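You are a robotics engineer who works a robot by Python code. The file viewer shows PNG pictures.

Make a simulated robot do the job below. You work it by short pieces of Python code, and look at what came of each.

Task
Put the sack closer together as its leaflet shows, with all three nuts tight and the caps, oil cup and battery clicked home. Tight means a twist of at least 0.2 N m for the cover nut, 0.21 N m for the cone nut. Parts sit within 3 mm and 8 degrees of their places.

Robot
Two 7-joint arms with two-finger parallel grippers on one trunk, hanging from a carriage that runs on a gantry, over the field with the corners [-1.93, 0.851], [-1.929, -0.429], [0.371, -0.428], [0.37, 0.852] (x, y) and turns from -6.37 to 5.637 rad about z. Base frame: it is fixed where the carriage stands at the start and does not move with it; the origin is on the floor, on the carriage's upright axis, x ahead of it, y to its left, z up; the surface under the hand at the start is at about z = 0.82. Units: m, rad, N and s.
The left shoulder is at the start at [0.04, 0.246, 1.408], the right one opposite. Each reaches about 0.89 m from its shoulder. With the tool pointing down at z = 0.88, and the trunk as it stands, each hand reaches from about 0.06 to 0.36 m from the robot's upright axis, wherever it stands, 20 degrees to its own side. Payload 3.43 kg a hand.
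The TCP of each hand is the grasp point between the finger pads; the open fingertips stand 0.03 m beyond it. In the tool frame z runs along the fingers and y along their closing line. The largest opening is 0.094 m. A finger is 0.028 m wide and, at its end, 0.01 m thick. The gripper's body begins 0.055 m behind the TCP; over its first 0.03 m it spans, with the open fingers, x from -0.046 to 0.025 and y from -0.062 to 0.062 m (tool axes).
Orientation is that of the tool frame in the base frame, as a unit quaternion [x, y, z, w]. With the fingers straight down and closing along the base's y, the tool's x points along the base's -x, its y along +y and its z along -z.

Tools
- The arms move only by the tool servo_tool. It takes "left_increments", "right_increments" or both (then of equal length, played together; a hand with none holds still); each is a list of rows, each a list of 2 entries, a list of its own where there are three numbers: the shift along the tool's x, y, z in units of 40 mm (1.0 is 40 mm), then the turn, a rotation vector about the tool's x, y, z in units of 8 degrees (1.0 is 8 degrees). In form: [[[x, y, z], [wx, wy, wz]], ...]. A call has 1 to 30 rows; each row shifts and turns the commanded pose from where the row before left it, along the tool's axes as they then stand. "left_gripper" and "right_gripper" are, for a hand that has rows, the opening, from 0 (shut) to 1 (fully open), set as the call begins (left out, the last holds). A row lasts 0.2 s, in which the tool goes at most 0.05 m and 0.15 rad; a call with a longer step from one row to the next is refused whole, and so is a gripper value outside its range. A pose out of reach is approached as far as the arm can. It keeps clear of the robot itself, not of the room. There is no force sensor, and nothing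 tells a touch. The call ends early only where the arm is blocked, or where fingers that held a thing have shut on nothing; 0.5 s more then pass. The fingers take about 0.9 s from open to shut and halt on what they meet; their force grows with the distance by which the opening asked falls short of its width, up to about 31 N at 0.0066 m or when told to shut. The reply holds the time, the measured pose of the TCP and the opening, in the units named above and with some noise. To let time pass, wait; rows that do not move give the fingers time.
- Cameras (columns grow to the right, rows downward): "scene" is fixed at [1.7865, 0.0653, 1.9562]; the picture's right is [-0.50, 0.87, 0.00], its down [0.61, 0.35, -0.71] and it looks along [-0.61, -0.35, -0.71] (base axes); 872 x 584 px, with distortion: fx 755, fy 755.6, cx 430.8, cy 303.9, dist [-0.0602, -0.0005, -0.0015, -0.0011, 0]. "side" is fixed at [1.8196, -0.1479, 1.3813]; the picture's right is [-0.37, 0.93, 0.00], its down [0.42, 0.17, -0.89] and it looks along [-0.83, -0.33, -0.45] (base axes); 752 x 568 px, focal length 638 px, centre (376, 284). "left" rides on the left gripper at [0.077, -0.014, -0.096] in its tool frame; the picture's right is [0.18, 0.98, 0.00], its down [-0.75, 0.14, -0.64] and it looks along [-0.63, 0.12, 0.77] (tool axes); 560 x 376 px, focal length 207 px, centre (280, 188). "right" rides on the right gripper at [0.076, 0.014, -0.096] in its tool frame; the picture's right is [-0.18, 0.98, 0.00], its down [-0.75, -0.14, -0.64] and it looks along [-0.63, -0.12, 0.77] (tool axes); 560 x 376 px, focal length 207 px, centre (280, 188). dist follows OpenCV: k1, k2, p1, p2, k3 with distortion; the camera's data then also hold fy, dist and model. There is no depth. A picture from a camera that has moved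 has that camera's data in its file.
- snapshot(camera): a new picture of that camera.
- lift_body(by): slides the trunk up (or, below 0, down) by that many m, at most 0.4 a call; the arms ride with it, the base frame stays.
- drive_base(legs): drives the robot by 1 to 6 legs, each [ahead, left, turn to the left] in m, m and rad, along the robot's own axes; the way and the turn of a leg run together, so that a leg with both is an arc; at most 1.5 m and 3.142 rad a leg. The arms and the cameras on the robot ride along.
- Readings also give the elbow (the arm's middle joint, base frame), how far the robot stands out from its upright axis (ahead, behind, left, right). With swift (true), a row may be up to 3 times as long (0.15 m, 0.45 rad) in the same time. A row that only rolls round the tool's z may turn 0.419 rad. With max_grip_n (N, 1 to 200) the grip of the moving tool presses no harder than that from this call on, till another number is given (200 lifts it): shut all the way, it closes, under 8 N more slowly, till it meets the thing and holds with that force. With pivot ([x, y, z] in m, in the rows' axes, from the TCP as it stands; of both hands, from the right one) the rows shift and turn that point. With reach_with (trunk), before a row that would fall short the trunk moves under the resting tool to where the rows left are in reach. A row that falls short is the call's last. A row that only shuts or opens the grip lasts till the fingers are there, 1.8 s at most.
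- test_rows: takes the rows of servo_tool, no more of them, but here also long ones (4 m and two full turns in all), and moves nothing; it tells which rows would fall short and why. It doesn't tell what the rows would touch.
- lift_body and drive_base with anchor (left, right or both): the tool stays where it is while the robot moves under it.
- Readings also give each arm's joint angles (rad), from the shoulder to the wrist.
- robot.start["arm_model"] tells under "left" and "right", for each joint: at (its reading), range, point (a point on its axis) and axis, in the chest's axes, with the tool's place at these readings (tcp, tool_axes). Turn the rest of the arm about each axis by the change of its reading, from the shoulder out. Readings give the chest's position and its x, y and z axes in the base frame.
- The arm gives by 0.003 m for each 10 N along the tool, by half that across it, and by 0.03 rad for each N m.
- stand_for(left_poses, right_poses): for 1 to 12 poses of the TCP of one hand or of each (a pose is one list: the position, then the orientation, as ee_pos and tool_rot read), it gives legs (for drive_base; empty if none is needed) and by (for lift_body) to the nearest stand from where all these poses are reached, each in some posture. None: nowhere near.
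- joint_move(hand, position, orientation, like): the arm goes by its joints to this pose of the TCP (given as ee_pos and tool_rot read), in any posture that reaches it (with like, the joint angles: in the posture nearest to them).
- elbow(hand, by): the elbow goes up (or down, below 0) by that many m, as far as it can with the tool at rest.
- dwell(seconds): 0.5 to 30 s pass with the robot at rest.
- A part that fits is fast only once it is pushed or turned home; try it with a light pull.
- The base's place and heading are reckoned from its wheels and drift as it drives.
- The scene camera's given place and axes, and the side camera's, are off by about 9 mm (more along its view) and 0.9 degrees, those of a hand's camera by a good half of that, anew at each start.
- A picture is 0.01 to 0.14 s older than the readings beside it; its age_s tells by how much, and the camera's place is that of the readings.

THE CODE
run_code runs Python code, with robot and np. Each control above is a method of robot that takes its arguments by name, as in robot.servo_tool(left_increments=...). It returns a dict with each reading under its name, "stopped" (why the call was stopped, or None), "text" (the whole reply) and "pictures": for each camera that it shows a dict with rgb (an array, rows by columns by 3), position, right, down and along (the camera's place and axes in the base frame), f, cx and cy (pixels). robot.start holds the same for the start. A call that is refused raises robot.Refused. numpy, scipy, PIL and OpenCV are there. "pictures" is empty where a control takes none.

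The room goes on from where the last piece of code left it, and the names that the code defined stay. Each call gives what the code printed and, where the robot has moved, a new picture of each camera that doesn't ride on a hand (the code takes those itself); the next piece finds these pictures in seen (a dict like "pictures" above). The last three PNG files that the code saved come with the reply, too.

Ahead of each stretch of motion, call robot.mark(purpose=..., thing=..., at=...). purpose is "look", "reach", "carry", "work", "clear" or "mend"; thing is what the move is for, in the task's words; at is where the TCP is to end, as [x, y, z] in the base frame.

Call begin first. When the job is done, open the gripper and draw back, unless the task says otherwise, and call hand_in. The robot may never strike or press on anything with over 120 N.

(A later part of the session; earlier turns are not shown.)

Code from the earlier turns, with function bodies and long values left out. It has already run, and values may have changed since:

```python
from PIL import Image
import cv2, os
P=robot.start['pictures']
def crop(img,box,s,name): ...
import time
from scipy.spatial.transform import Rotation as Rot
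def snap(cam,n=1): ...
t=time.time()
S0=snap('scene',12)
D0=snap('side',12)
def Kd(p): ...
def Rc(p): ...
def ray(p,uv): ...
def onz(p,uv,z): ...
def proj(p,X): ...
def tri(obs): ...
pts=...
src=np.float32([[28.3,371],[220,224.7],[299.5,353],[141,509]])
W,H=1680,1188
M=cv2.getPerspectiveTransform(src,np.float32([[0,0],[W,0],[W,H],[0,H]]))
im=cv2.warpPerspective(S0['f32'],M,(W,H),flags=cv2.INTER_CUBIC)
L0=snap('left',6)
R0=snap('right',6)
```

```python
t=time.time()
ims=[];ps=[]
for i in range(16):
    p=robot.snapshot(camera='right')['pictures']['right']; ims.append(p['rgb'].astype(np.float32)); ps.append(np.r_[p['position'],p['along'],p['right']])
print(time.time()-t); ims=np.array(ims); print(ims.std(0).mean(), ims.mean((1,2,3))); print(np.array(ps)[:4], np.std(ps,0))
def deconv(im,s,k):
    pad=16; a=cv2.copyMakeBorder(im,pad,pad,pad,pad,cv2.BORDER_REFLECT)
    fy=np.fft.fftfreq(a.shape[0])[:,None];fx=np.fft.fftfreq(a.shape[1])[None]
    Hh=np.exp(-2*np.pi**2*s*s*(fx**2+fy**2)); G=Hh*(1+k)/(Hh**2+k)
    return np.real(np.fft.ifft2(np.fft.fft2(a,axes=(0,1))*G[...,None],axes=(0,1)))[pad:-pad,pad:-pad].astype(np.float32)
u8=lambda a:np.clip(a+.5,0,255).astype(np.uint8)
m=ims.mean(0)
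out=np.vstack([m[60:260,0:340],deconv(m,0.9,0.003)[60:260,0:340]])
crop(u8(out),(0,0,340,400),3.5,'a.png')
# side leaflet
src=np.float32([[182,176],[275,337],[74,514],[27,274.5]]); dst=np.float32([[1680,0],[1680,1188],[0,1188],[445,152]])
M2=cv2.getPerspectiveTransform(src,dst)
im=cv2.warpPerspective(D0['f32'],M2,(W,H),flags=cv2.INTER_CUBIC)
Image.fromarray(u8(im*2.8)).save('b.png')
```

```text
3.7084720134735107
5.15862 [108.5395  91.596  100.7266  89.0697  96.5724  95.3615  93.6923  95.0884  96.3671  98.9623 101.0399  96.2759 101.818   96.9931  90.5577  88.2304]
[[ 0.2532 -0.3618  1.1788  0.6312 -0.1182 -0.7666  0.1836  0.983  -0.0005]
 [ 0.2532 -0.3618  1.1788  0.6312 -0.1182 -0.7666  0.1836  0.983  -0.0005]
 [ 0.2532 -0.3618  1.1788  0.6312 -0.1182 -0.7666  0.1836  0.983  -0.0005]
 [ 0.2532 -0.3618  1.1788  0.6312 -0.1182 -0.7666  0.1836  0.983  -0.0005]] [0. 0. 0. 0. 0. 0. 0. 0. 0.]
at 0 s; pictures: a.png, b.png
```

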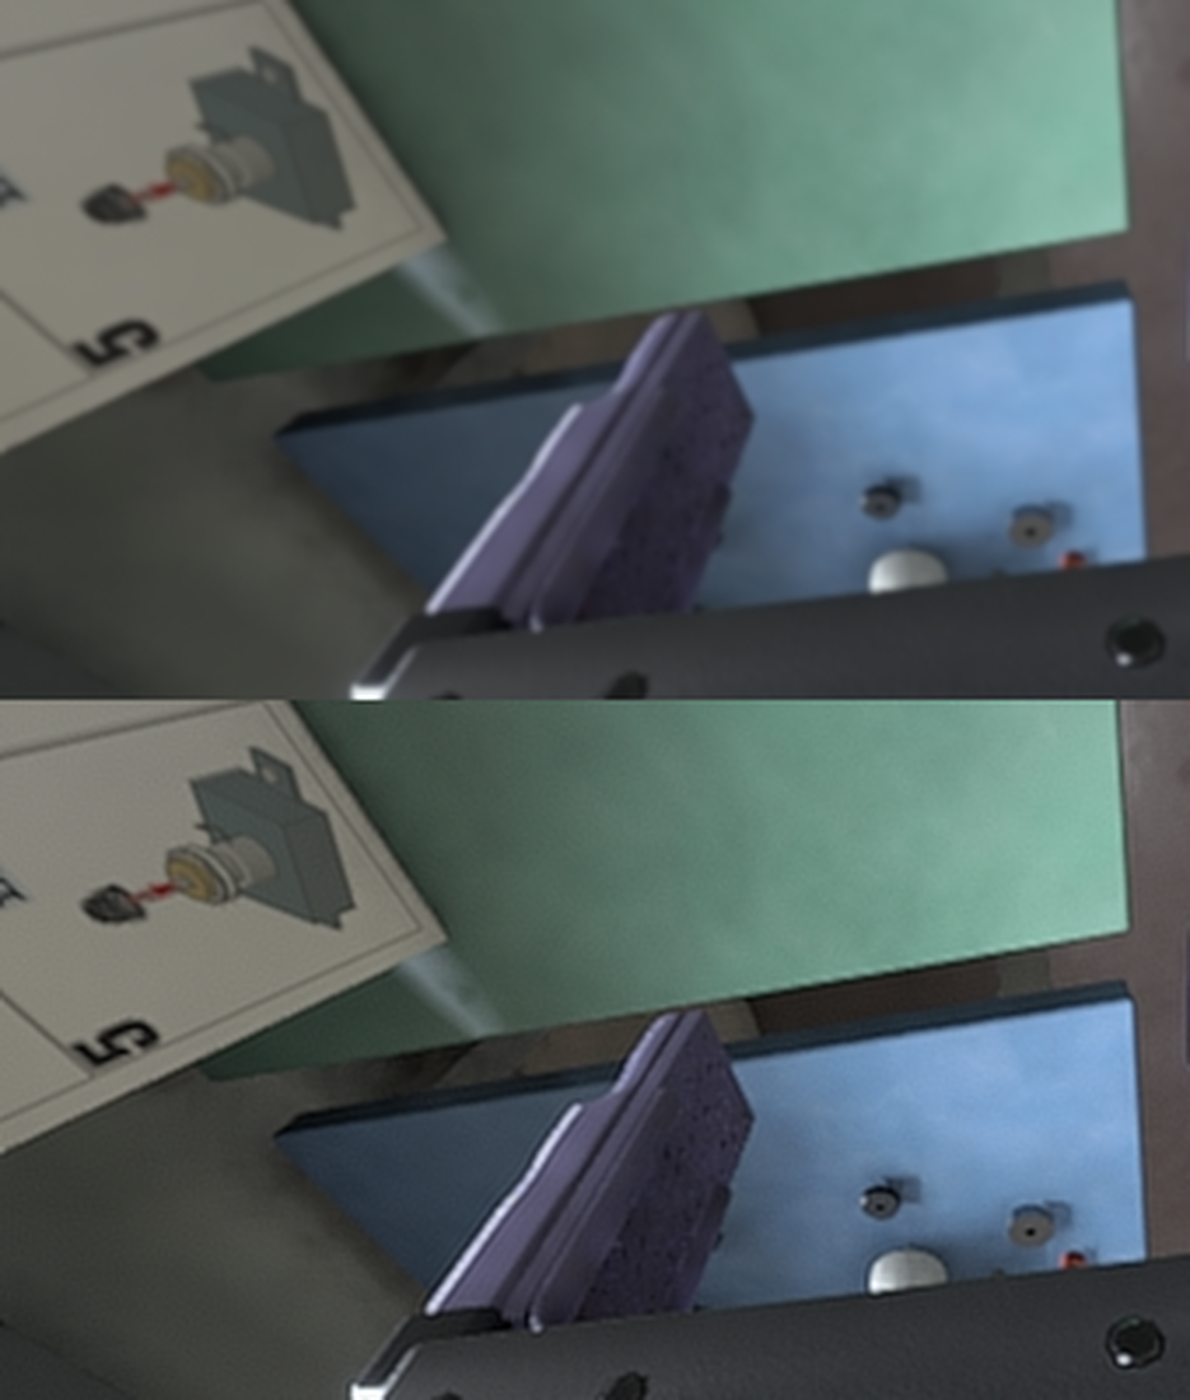

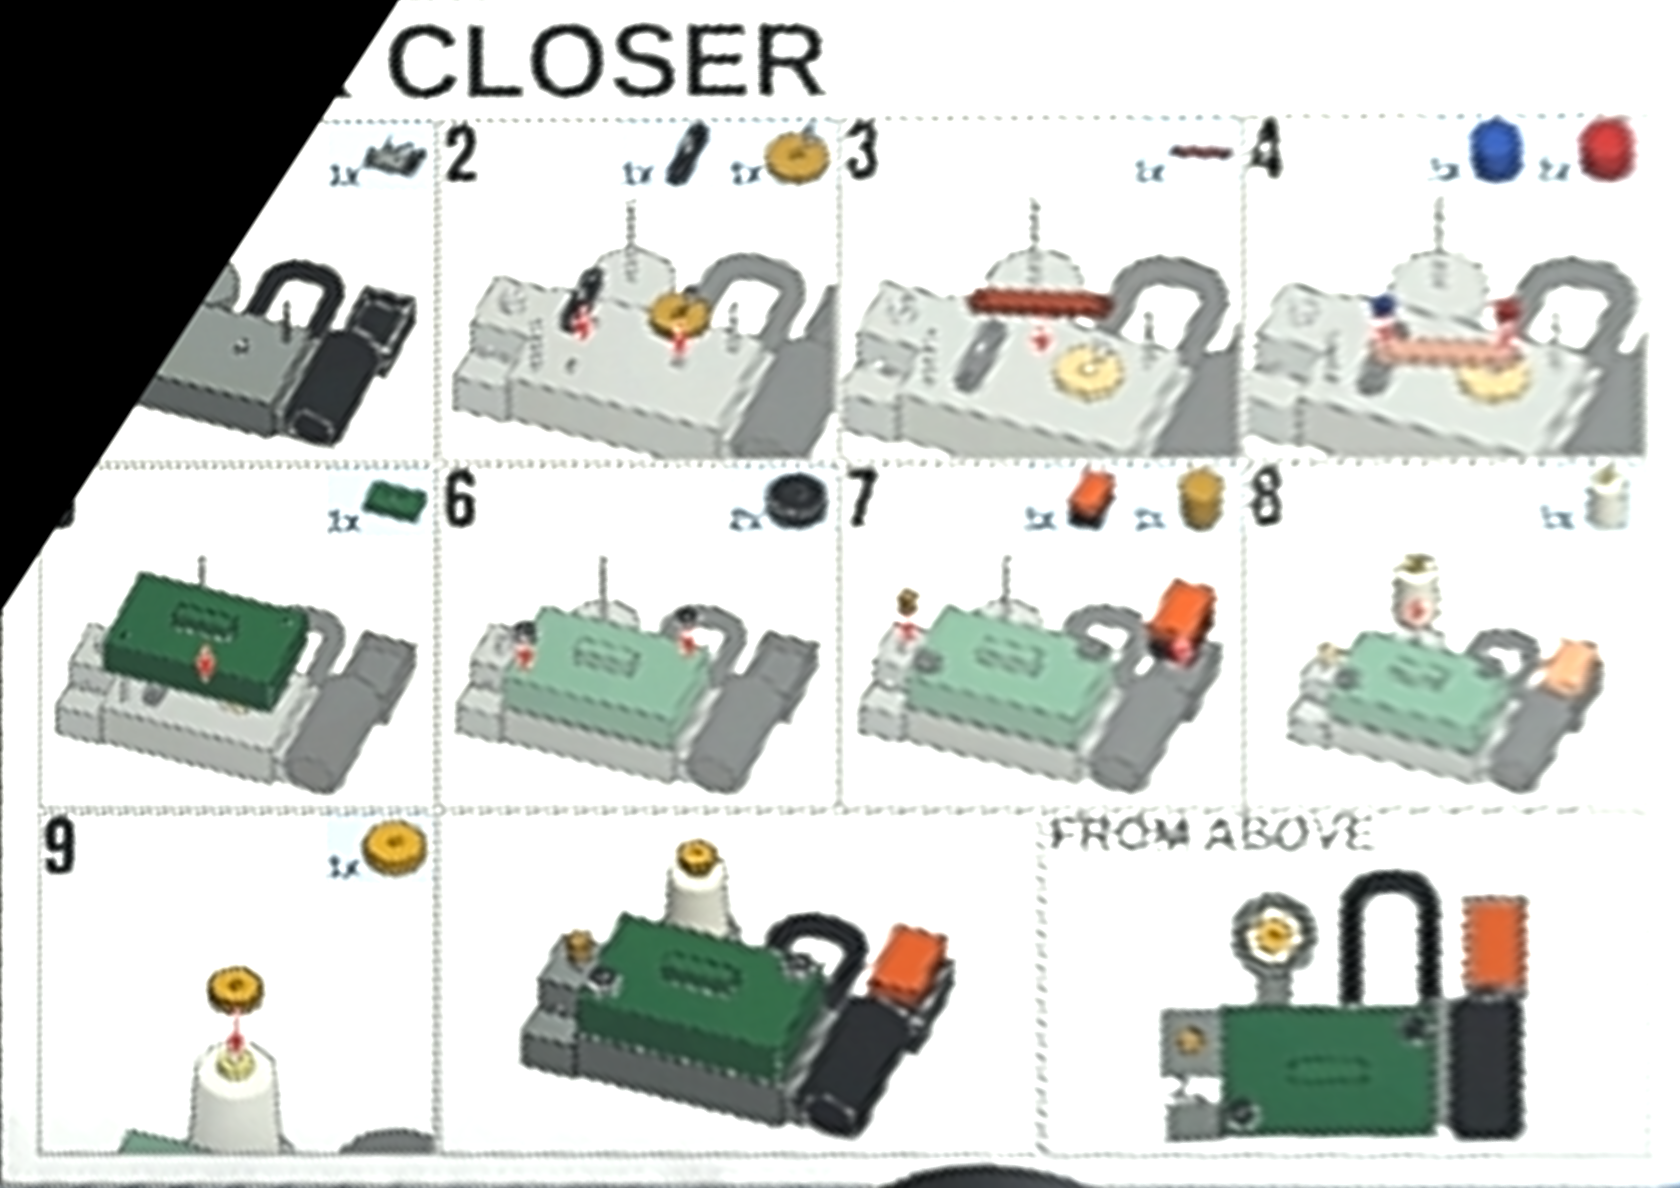

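```python
from PIL import ImageDraw
SIG={'right':0.9,'scene':0.7,'side':0,'left':0}
def snap(cam,n=12):
    ims=[]
    for i in range(n):
        r=robot.snapshot(camera=cam); p=r['pictures'][cam]; ims.append(p['rgb'].astype(np.float32))
    p=dict(p); p['raw']=np.mean(ims,0); p['cam']=cam
    p['f32']=deconv(p['raw'],SIG[cam],0.004) if SIG[cam] else p['raw']
    p['rgb']=u8(p['f32']); return p
def zoom(p,box,s,gamma=1.0,gain=1.0,pts=None,lines=None,tick=10):
    a=p['f32'] if isinstance(p,dict) else p
    x0,y0,x1,y1=[int(round(b)) for b in box]
    a=u8(255*np.clip(a*gain/255,0,1)**gamma)
    im=Image.fromarray(a).crop((x0,y0,x1,y1)).resize((int((x1-x0)*s),int((y1-y0)*s)),Image.BICUBIC)
    d=ImageDraw.Draw(im)
    for x in range((x0//tick+1)*tick,x1,tick):
        d.line([((x-x0)*s,0),((x-x0)*s,6)],fill=(255,255,0)); d.text(((x-x0)*s-8,7),str(x),fill=(255,255,0))
    for y in range((y0//tick+1)*tick,y1,tick):
        d.line([(0,(y-y0)*s),(6,(y-y0)*s)],fill=(255,255,0)); d.text((8,(y-y0)*s-5),str(y),fill=(255,255,0))
    if pts is not None:
        for u,v in pts:
            u=(u-x0)*s;v=(v-y0)*s; d.line([(u-4,v),(u+4,v)],fill=(255,0,255)); d.line([(u,v-4),(u,v+4)],fill=(255,0,255))
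    if lines is not None:
        cols=[(0,255,0),(255,0,255),(0,255,255),(255,255,0)]
        for L in lines:
            c=0
            if isinstance(L,tuple): L,c=L
            d.line([((u-x0)*s,(v-y0)*s) for u,v in L],fill=cols[c])
    return im
def mosaic(ims,ncol,name):
    w=max(i.width for i in ims);h=max(i.height for i in ims);nr=-(-len(ims)//ncol)
    o=Image.new('RGB',(w*ncol,h*nr))
    for k,i in enumerate(ims): o.paste(i,((k%ncol)*w,(k//ncol)*h))
    o.save(name)
S0=snap('scene',24); R0=snap('right',16)
zoom(S0,(220,360,420,550),7,0.7).save('a.png')
zoom(D0,(200,310,440,540),6,0.7).save('b.png')
zoom(S0,(340,215,520,375),8,0.7).save('c.png')
```

```text
at 0 s; pictures: a.png, b.png, c.png
```

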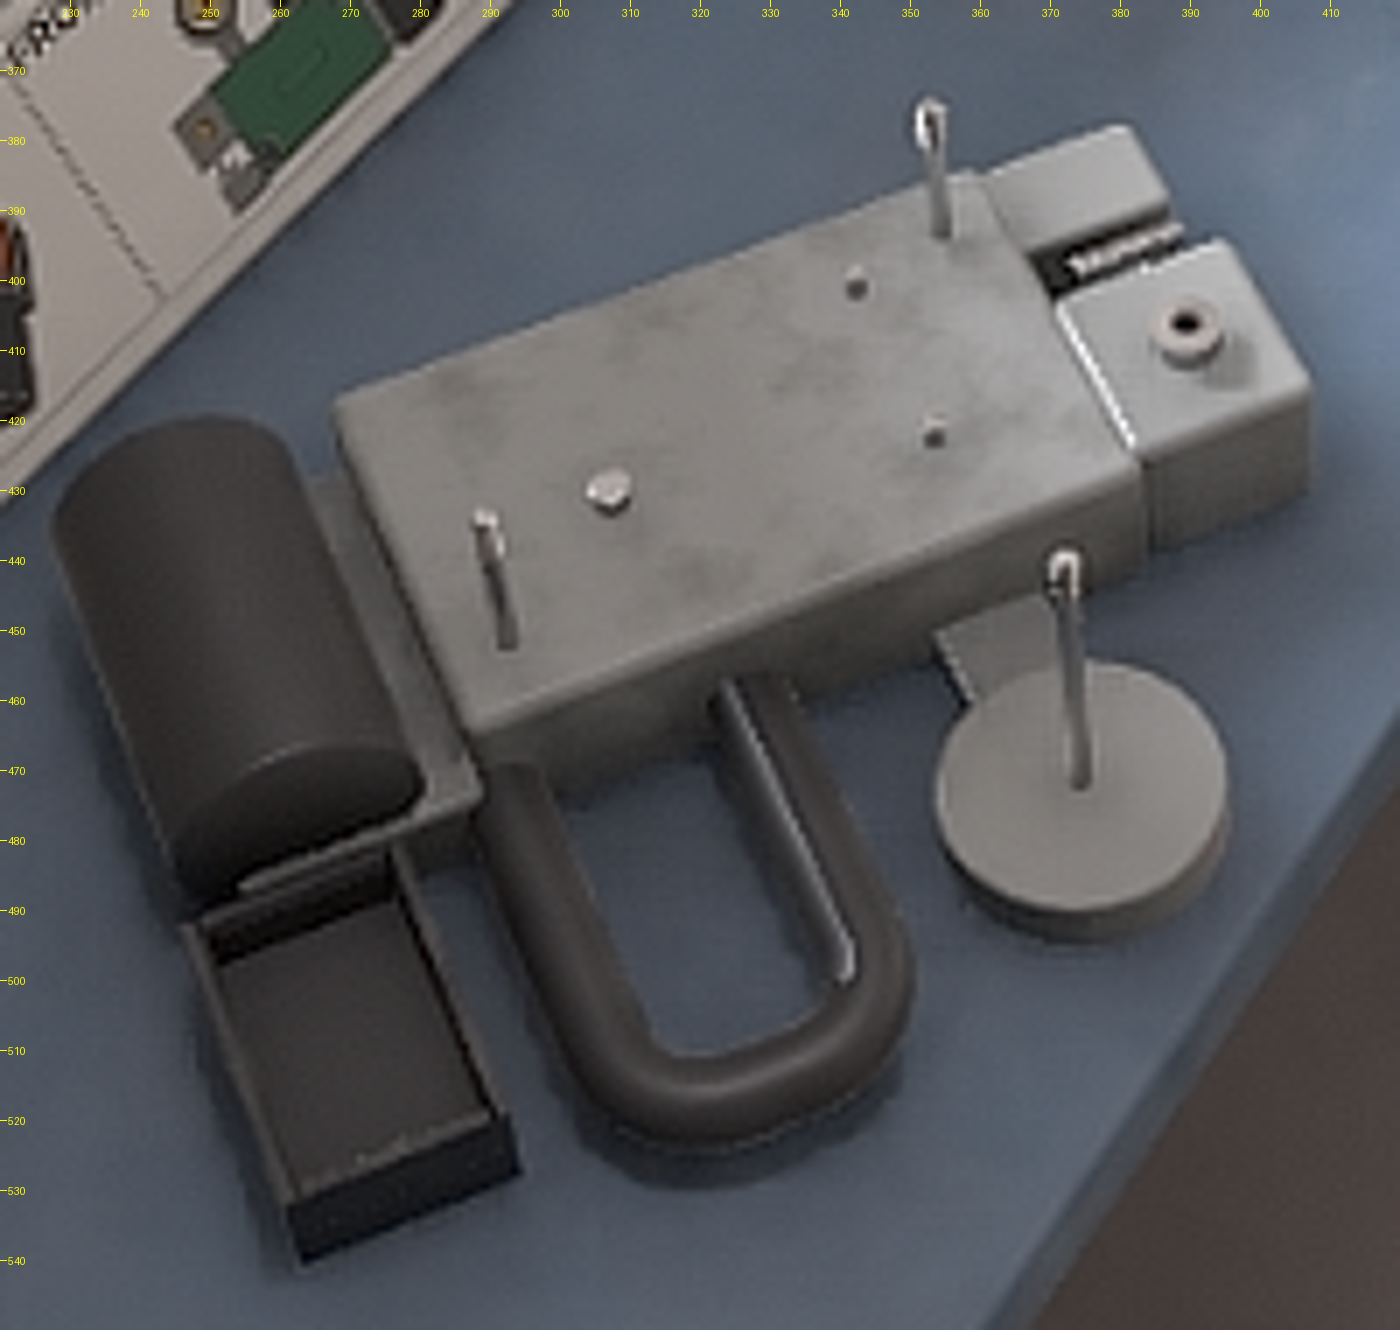

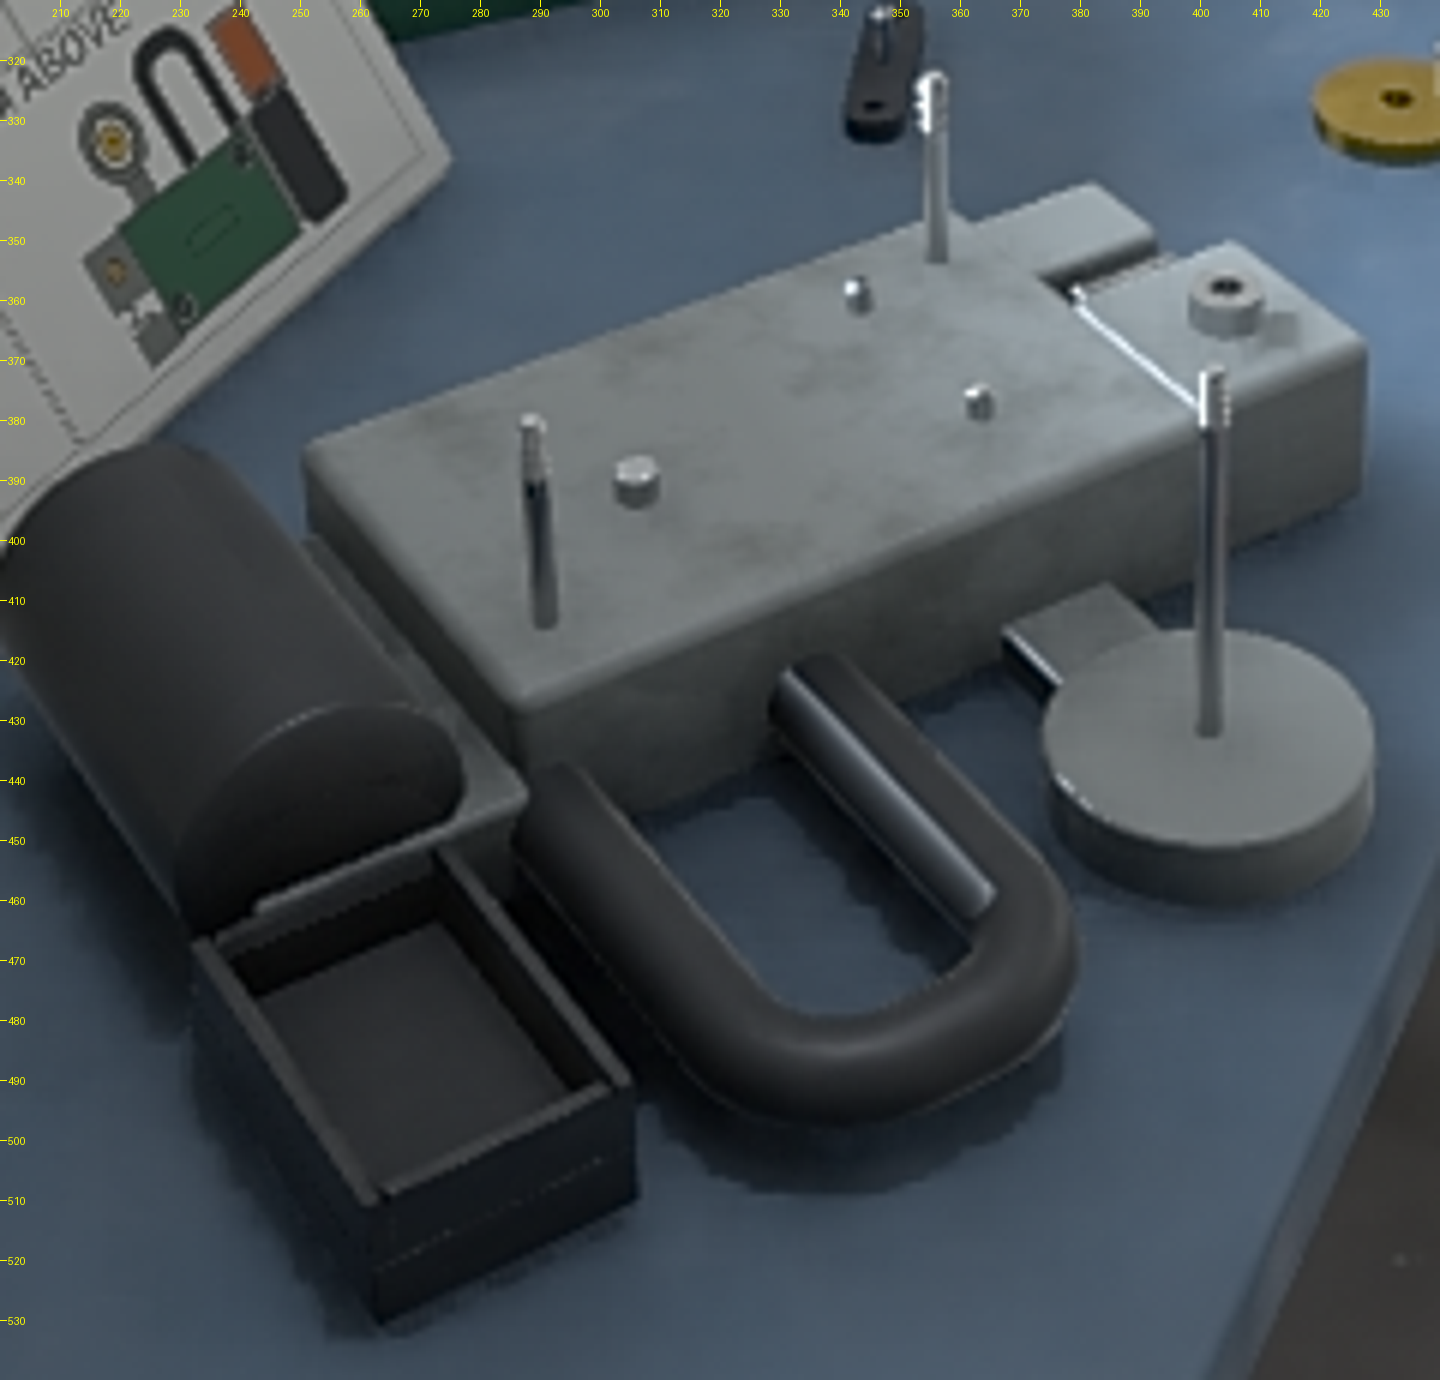

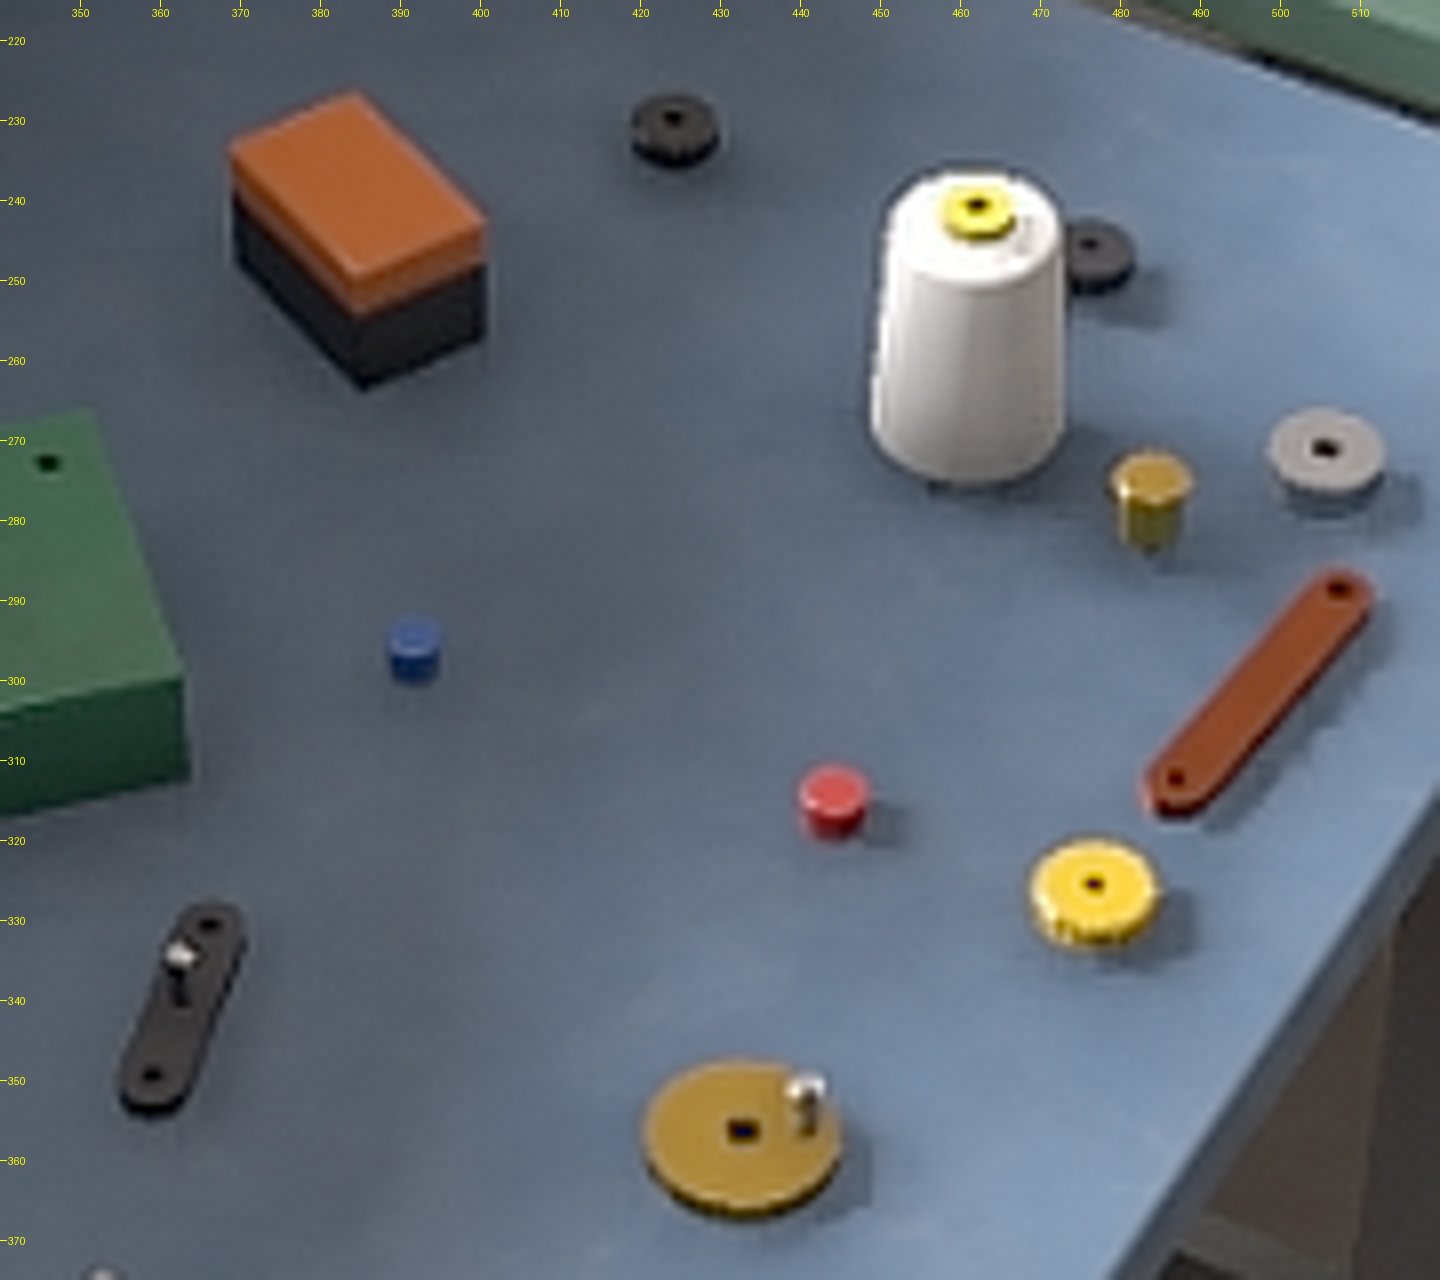

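```python
zoom(D0,(320,205,540,345),7,0.7).save('a.png')
mosaic([zoom(S0,(260,255,375,335),7,0.6),zoom(D0,(235,250,350,325),7,0.6),zoom(S0,(360,160,475,240),7,0.6),zoom(S0,(490,200,605,280),7,0.6)],2,'b.png')
mosaic([zoom(L0,(0,90,140,300),6,0.8),zoom(R0,(210,110,350,240),6,0.8)],2,'c.png')
```

```text
at 0 s; pictures: a.png, b.png, c.png
```

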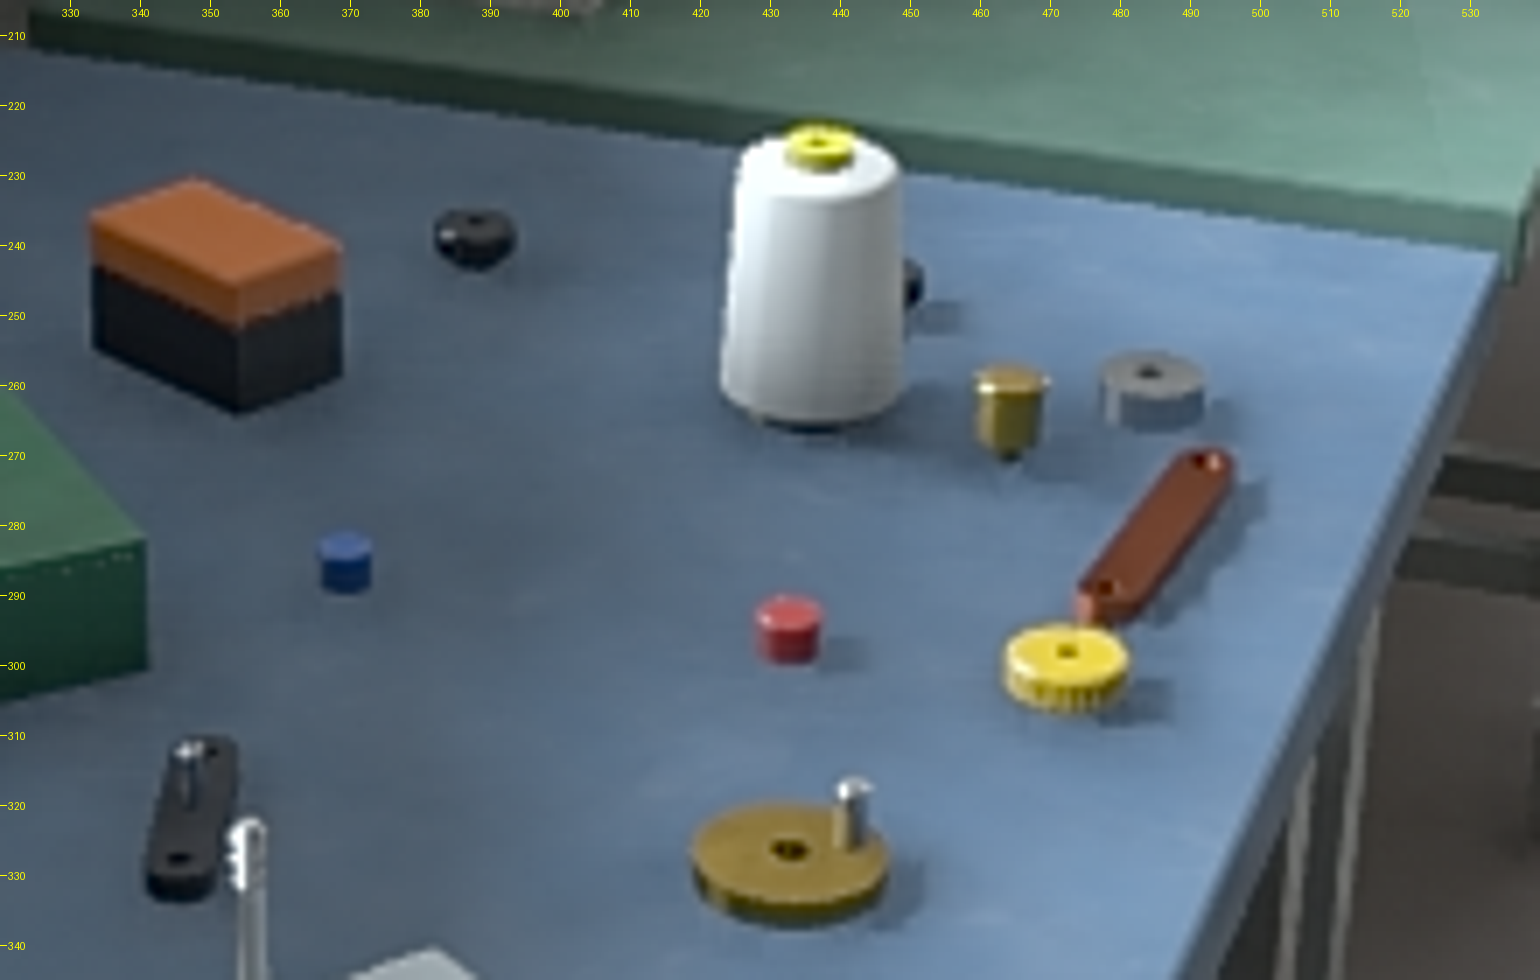

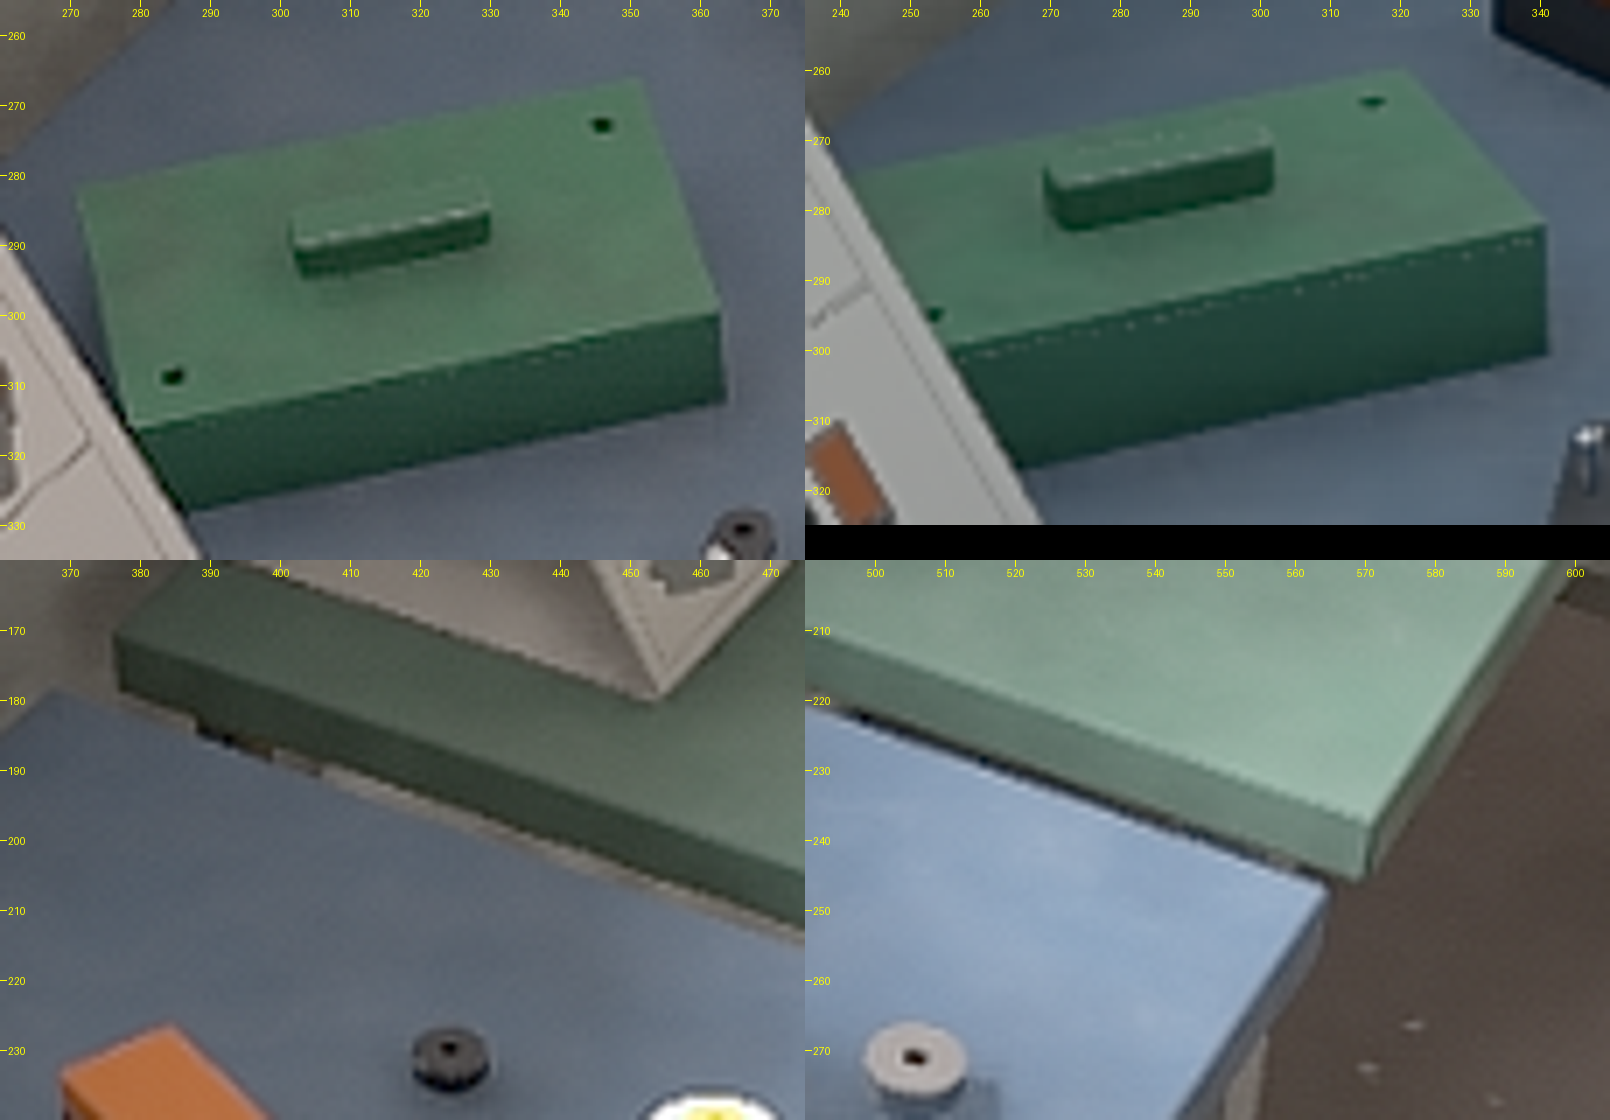

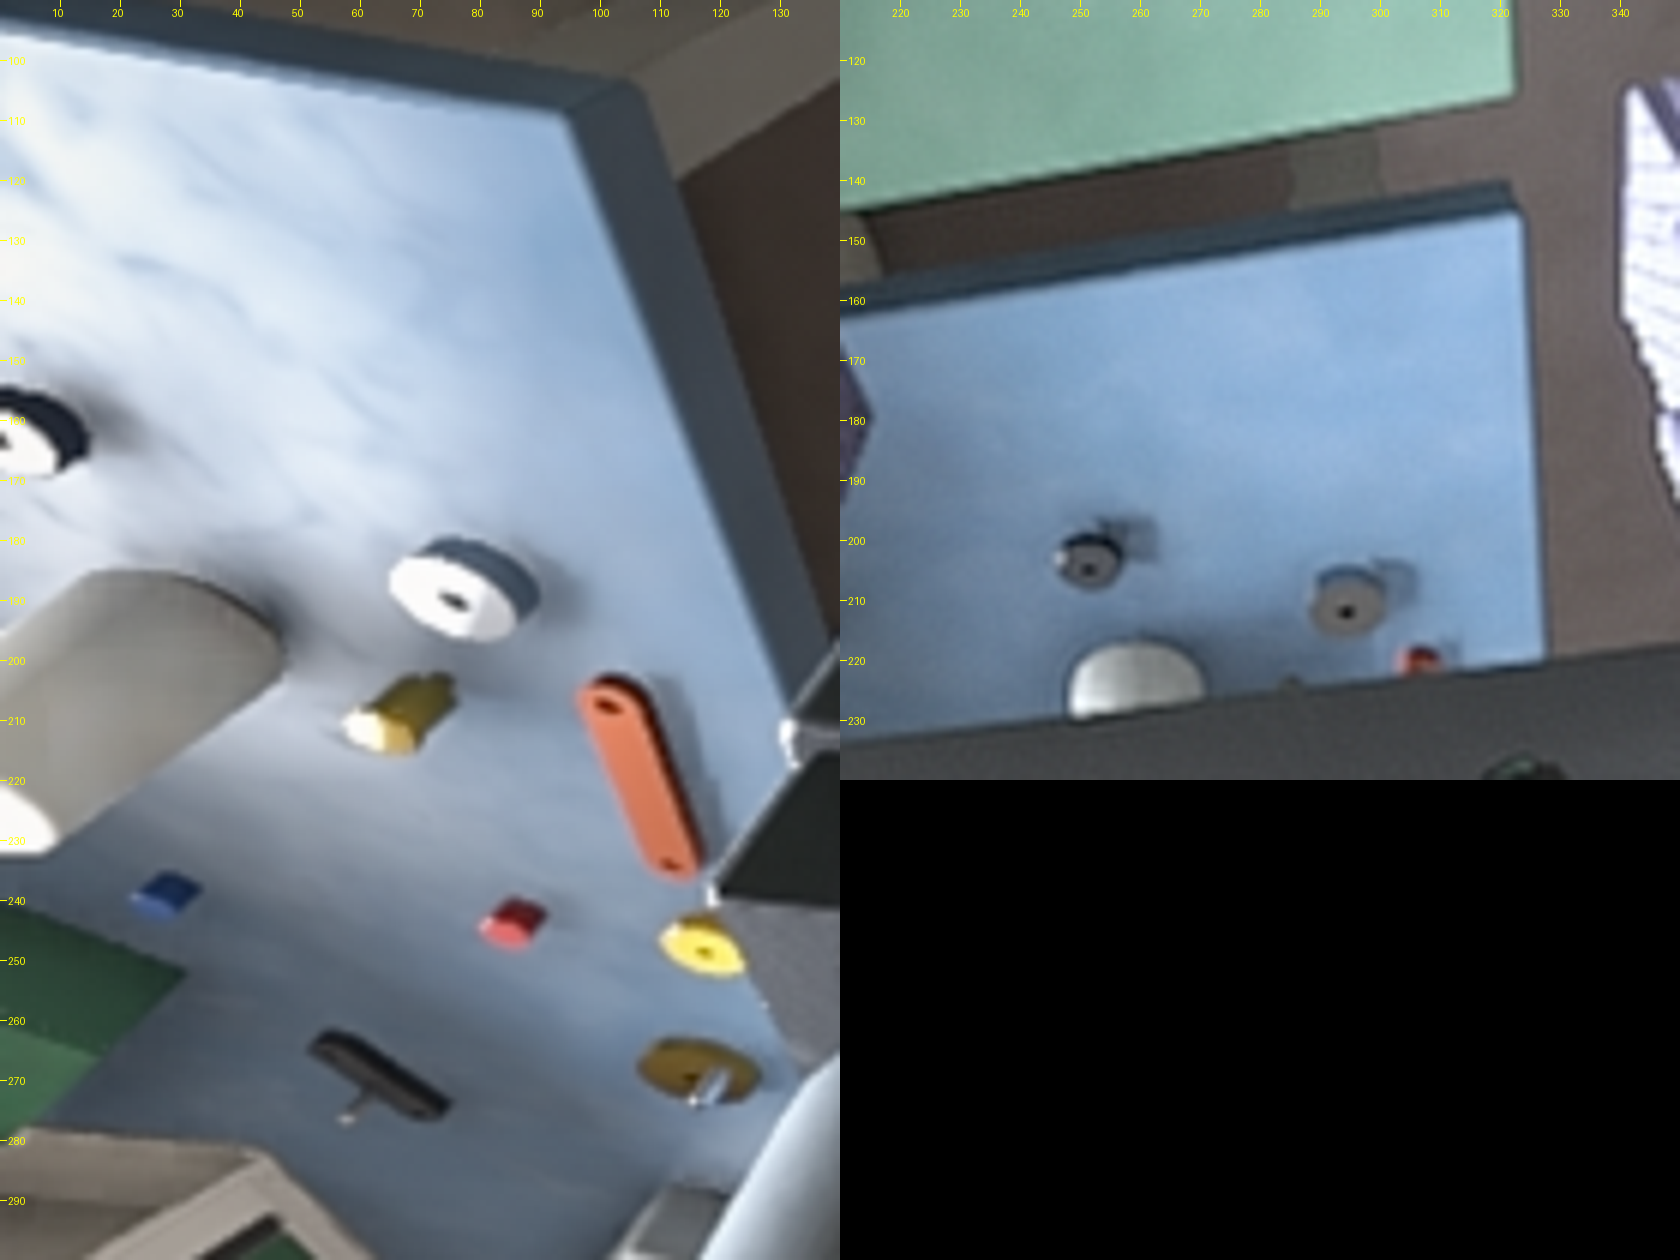

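```python
from scipy.optimize import least_squares
L0['cam']='left';D0['cam']='side'
IM={'S0':S0,'D0':D0,'L0':L0,'R0':R0}
for p in IM.values(): p['stand']=0
OBS={}
def add(im,org,s,d,sig=0.3,off=(0,0)):
    for k,(u,v) in d.items(): OBS[(im,k)]=(np.array([org[0]+(u-off[0])/s,org[1]+(v-off[1])/s]),sig)
add('S0',(220,360),7,{'stud1':(930,108),'stud1b':(942,232),'stud2':(486,518),'stud2b':(507,644),'spin':(1065,558),'spinb':(1080,783),'oilsock':(1187,322),'shaft':(608,484),'tray_o1':(285,1210),'tray_o2':(509,1115),'tray_b1':(301,1264),'tray_b2':(521,1171),'tray_o3':(183,924)})
add('D0',(200,310),6,{'stud1':(933,78),'stud1b':(937,258),'stud2':(531,421),'stud2b':(545,621),'spin':(1214,376),'spinb':(1209,731),'oilsock':(1226,287),'shaft':(636,469),'tray_o1':(367,1208),'tray_o2':(633,1084),'tray_b1':(383,1324),'tray_b2':(639,1195),'tray_o3':(192,942)})
add('S0',(340,215),8,{'nut1':(674,119),'nut2':(1089,244),'cone':(977,205),'grey':(1326,448),'oil':(1152,479),'rodB':(1338,588),'rodS':(1176,777),'ynut':(1094,884),'red':(834,791),'blue':(413,638),'crank':(743,1131),'crankpin':(805,1084),'barA':(210,924),'barB':(153,1075),'barpin':(180,953),'bat1':(228,147),'bat2':(354,90),'bat3':(488,221),'bat4':(358,280),'bat4b':(365,391),'bat3b':(487,334),'bat1b':(235,260)})
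add('D0',(320,205),7,{'nut1':(474,221),'cone':(818,142),'grey':(1150,372),'oil':(1011,379),'rodB':(1201,460),'rodS':(1106,587),'ynut':(1067,652),'red':(789,613),'blue':(345,546),'crank':(790,850),'crankpin':(853,787),'barB':(179,858),'barpin':(188,750),'bat1':(88,215),'bat2':(197,176),'bat3':(343,245),'bat4':(236,284),'bat4b':(239,414),'bat3b':(343,375),'bat1b':(93,346),'tabc':(1499,254)})
add('S0',(260,255),7,{'covA':(602,125),'covB':(173,376),'cov1':(640,77),'cov2':(720,311),'cov2b':(726,401)})
add('D0',(235,250),7,{'covA':(1372,102),'covB':(933,314),'cov1':(1405,69),'cov2':(1547,224),'cov2b':(1548,353)},off=(805,0))
add('S0',(490,200),7,{'tabc':(1329,887),'gtab':(1370,821)},off=(805,560))
add('L0',(0,90),6,{'tabc':(566,114),'grey':(454,601),'rodB':(607,705),'rodS':(669,864),'ynut':(704,952),'red':(505,934),'blue':(155,905),'oil':(378,733),'crank':(692,1078),'cov2b':(188,972),'cov2':(104,1058),'barpin':(347,1119)})
add('R0',(210,110),6,{'tabc':(1522,212),'gtab':(1516,94),'nut2':(1089,569),'grey':(1346,612)},off=(840,0))
add('S0',(520,0),4,{'fR-':(117,486),'fR+':(291,537),'fL-':(626,811),'fL+':(821,872)},sig=1)
add('D0',(460,0),4,{'fR-':(167,488),'fR+':(352,502),'fL-':(757,684),'fL+':(975,704)},sig=1)
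PRI={'fR-':([0.335,-0.3765-.052,1.052],.002),'fR+':([0.335,-0.3765+.052,1.052],.002),'fL-':([0.395,-0.046-.052,0.9876],.002),'fL+':([0.395,-0.046+.052,0.9876],.002)}
SAMEZ=[['tabc','bat4b','bat3b','bat1b','cov2b','tray_b1','tray_b2'],['stud1','stud2'],['stud1b','stud2b'],['barA','barB'],['rodB','rodS'],['nut1','nut2'],['covA','covB','cov1','cov2'],['bat1','bat2','bat3','bat4'],['tray_o1','tray_o2','tray_o3']]
SAMEXY=[['stud1','stud1b'],['stud2','stud2b'],['spin','spinb'],['bat4','bat4b'],['cov2','cov2b'],['tray_o1','tray_b1'],['tray_o2','tray_b2']]
CAL={c:np.zeros(6) for c in('scene','side','left','right')}; ST={0:np.zeros(3)}; PT={}; STORG={0:np.zeros(3)}
def orth(M):
    u,s,vt=np.linalg.svd(M); return u@vt
def stT(s,ST_=None):
    e=(ST_ or ST).get(s,np.zeros(3)); Rz=Rot.from_rotvec([0,0,e[2]]).as_matrix(); o=STORG.get(s,np.zeros(3))
    return Rz,o-Rz@o+np.array([e[0],e[1],0])
def cpose(p,CAL_=None,ST_=None,world=True):
    c=(CAL_ or CAL)[p['cam']]
    if 'R0' not in p: p['R0']=orth(Rc(p))
    R=p['R0']@Rot.from_rotvec(c[3:]).as_matrix(); t=p['position']+p['R0']@c[:3]
    if p['cam'] in('left','right') and world:
        A,b=stT(p['stand'],ST_); R=A@R;t=A@t+b
    return R,t
def C(p,world=True):
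    R,t=cpose(p,world=world); q=dict(p); q['position']=t;q['right'],q['down'],q['along']=R.T; return q
def pj(p,R,t,X):
    c=(np.atleast_2d(X)-t)@R; x=c[:,0]/c[:,2];y=c[:,1]/c[:,2]
    if 'dist' in p:
        k1,k2,p1,p2,k3=p['dist'];r2=x*x+y*y;f=1+k1*r2+k2*r2*r2
        x,y=x*f+2*p1*x*y+p2*(r2+2*x*x),y*f+p1*(r2+2*y*y)+2*p2*x*y
    return np.c_[p['f']*x+p['cx'],p.get('fy',p['f'])*y+p['cy']]
EXTRA=[]
def BA(verbose=True):
    names=sorted({k for _,k in OBS}); cams=list(CAL); sts=sorted({IM[i]['stand'] for i,_ in OBS}-{0})
    for n in names:
        if n not in PT:
            o=[(C(IM[i]),uv) for (i,k),(uv,s) in OBS.items() if k==n]
            PT[n]=tri(o)[0] if len(o)>1 else onz(*o[0],0.83)
    x0=np.concatenate([CAL[c] for c in cams]+[ST.get(s,np.zeros(3)) for s in sts]+[PT[n] for n in names])
    idx={n:i for i,n in enumerate(names)}; by={}
    for (i,k),(uv,s) in OBS.items(): by.setdefault(i,[]).append((idx[k],uv,s))
    by={i:(np.array([a[0] for a in l]),np.array([a[1] for a in l]),np.array([a[2] for a in l])) for i,l in by.items()}
    n0=24+3*len(sts)
    def un(x): return {c:x[6*i:6*i+6] for i,c in enumerate(cams)},{0:np.zeros(3),**{s:x[24+3*i:27+3*i] for i,s in enumerate(sts)}},x[n0:].reshape(-1,3)
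    def res(x):
        ca,st,X=un(x); r=[]
        for i,(ii,uv,s) in by.items(): r.append(((pj(IM[i],*cpose(IM[i],ca,st),X[ii])-uv)/s[:,None]).ravel())
        for c in cams:
            f=1 if c in('scene','side') else .55
            r.append(ca[c]/(f*np.array([.007,.007,.012,.011,.011,.011])))
        for s in sts: r.append(st[s]/np.array([.015,.015,.02]))
        for n,(v,s) in PRI.items():
            if n in idx: r.append((X[idx[n]]-v)/s)
        for g in SAMEZ:
            z=X[[idx[n] for n in g if n in idx],2]; r.append((z-z.mean())/.0002)
        for a,b in SAMEXY: r.append((X[idx[a],:2]-X[idx[b],:2])/.0002)
        for f in EXTRA: r.append(np.ravel(f(ca,st,lambda n:X[idx[n]])))
        r.append((x[n0:]-x0[n0:])/1.)
        return np.concatenate(r)
    o=least_squares(res,x0,loss='soft_l1',f_scale=2,x_scale=.001,max_nfev=60)
    ca,st,X=un(o.x); CAL.update(ca);ST.update(st)
    for n in names: PT[n]=X[idx[n]].copy()
    sd=np.sqrt(np.diag(np.linalg.inv(o.jac.T@o.jac)))
    for i,c in enumerate(cams): print(c,CAL[c]*1e3,'sd',(sd[6*i:6*i+6]*1e3).round(1))
    for s in sts: print('stand',s,ST[s]*1e3)
    for i,(ii,uv,s) in by.items():
        e=pj(IM[i],*cpose(IM[i]),X[ii])-uv; print(i,'rms',np.sqrt((e**2).mean()).round(2),[(names[j],a.round(1)) for j,a,ss in zip(ii,e,s) if np.abs(a).max()>2.5*ss])
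    if verbose:
        for n in names: print(n,PT[n],(sd[n0+3*idx[n]:n0+3*idx[n]+3]*1e3).round(1))
BA()
```

```text
scene [-10.9914   8.8812 -16.2877   5.8981  14.2742 -15.6915] sd [5.8 6.5 9.6 4.3 3.5 3.5]
side [  3.1696  -0.1682 -23.7829  -2.9543  -5.7977  -3.0975] sd [5.1 4.1 8.9 2.7 3.3 2.6]
left [-17.4757  27.43     3.0468   3.0843   8.4986 -19.408 ] sd [3.  8.1 4.9 4.  4.4 6.4]
right [ 11.7489  29.3388  14.685  -10.1941  10.7194  -4.5482] sd [4.2 8.2 5.3 8.3 7.9 5.6]
S0 rms 0.34 []
D0 rms 0.34 []
L0 rms 0.16 []
R0 rms 0.21 []
barA [ 0.9529 -0.5489  0.8454] [7.  3.4 5.2]
barB [ 1.0031 -0.5331  0.8453] [7.  3.4 5.2]
barpin [ 0.9789 -0.541   0.8614] [6.9 3.3 5. ]
bat1 [ 0.7292 -0.6881  0.882 ] [7.5 3.8 5. ]
bat1b [ 0.7282 -0.6883  0.8394] [7.5 3.8 5.1]
bat2 [ 0.6893 -0.6711  0.882 ] [7.6 3.6 5. ]
bat3 [ 0.7195 -0.6094  0.882 ] [7.4 3.3 5. ]
bat3b [ 0.7185 -0.6103  0.8394] [7.3 3.3 5.1]
bat4 [ 0.7575 -0.627   0.8819] [7.3 3.4 5. ]
bat4b [ 0.7574 -0.6269  0.8395] [7.3 3.4 5.1]
blue [ 0.8416 -0.5577  0.849 ] [7.  3.1 5.1]
cone [ 0.686  -0.4761  0.9219] [7.3 2.6 4.9]
cov1 [ 0.8354 -0.6626  0.8769] [7.2 3.7 5. ]
cov2 [ 0.9081 -0.5854  0.8769] [6.9 3.4 5. ]
cov2b [ 0.9081 -0.5855  0.8394] [6.9 3.4 5.1]
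covA [ 0.859  -0.6606  0.8769] [7.2 3.7 5. ]
covB [ 1.0113 -0.7051  0.8769] [7.2 4.3 5. ]
crank [ 0.9435 -0.3992  0.845 ] [6.8 2.7 5. ]
crankpin [ 0.9346 -0.3869  0.8603] [6.8 2.7 5.1]
fL+ [0.414  0.0041 0.9999] [9.6 1.9 5.3]
fL- [ 0.4177 -0.1001  0.9997] [10.2  1.7  5.4]
fR+ [ 0.3596 -0.3254  1.0619] [10.1  1.7  5. ]
fR- [ 0.3605 -0.4296  1.0608] [9.8 1.8 4.8]
grey [ 0.6494 -0.3829  0.8498] [7.1 2.1 5. ]
gtab [ 0.4516 -0.3074  0.8379] [7.5 1.8 5.2]
nut1 [ 0.6205 -0.6066  0.8512] [7.6 3.2 5.1]
nut2 [ 0.6079 -0.4774  0.8512] [7.3 2.5 5.1]
oil [ 0.6985 -0.4125  0.8635] [7.  2.3 4.9]
oilsock [ 1.122  -0.3865  0.8939] [6.7 3.1 5. ]
red [ 0.8336 -0.4347  0.849 ] [6.9 2.6 5. ]
rodB [ 0.693  -0.3573  0.8451] [7.  2.1 5. ]
rodS [ 0.7793 -0.3629  0.845 ] [6.9 2.2 5. ]
shaft [ 1.2363 -0.4825  0.8923] [7.  3.8 5.1]
spin [ 1.229  -0.3512  0.9467] [6.8 3.3 4.7]
spinb [ 1.229  -0.3511  0.8549] [6.8 3.3 5.2]
stud1 [ 1.1249 -0.4597  0.9361] [6.8 3.3 4.8]
stud1b [ 1.1248 -0.4597  0.8856] [6.8 3.3 5. ]
stud2 [ 1.2829 -0.4793  0.9362] [6.9 3.8 4.8]
stud2b [ 1.283  -0.4793  0.8856] [6.9 3.8 5. ]
tabc [ 0.4907 -0.3069  0.8392] [7.3 1.8 5.1]
tray_b1 [ 1.4218 -0.4395  0.8394] [7.2 4.1 5.1]
tray_b2 [ 1.377  -0.4104  0.8395] [7.  3.9 5.1]
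tray_o1 [ 1.4218 -0.4395  0.8678] [7.2 4.1 5. ]
tray_o2 [ 1.377  -0.4103  0.8677] [7.  3.9 5. ]
tray_o3 [ 1.3766 -0.5063  0.8678] [7.2 4.2 5. ]
ynut [ 0.8287 -0.3614  0.8498] [6.8 2.3 4.9]
at 0 s; pictures: none, as the robot has not moved
```

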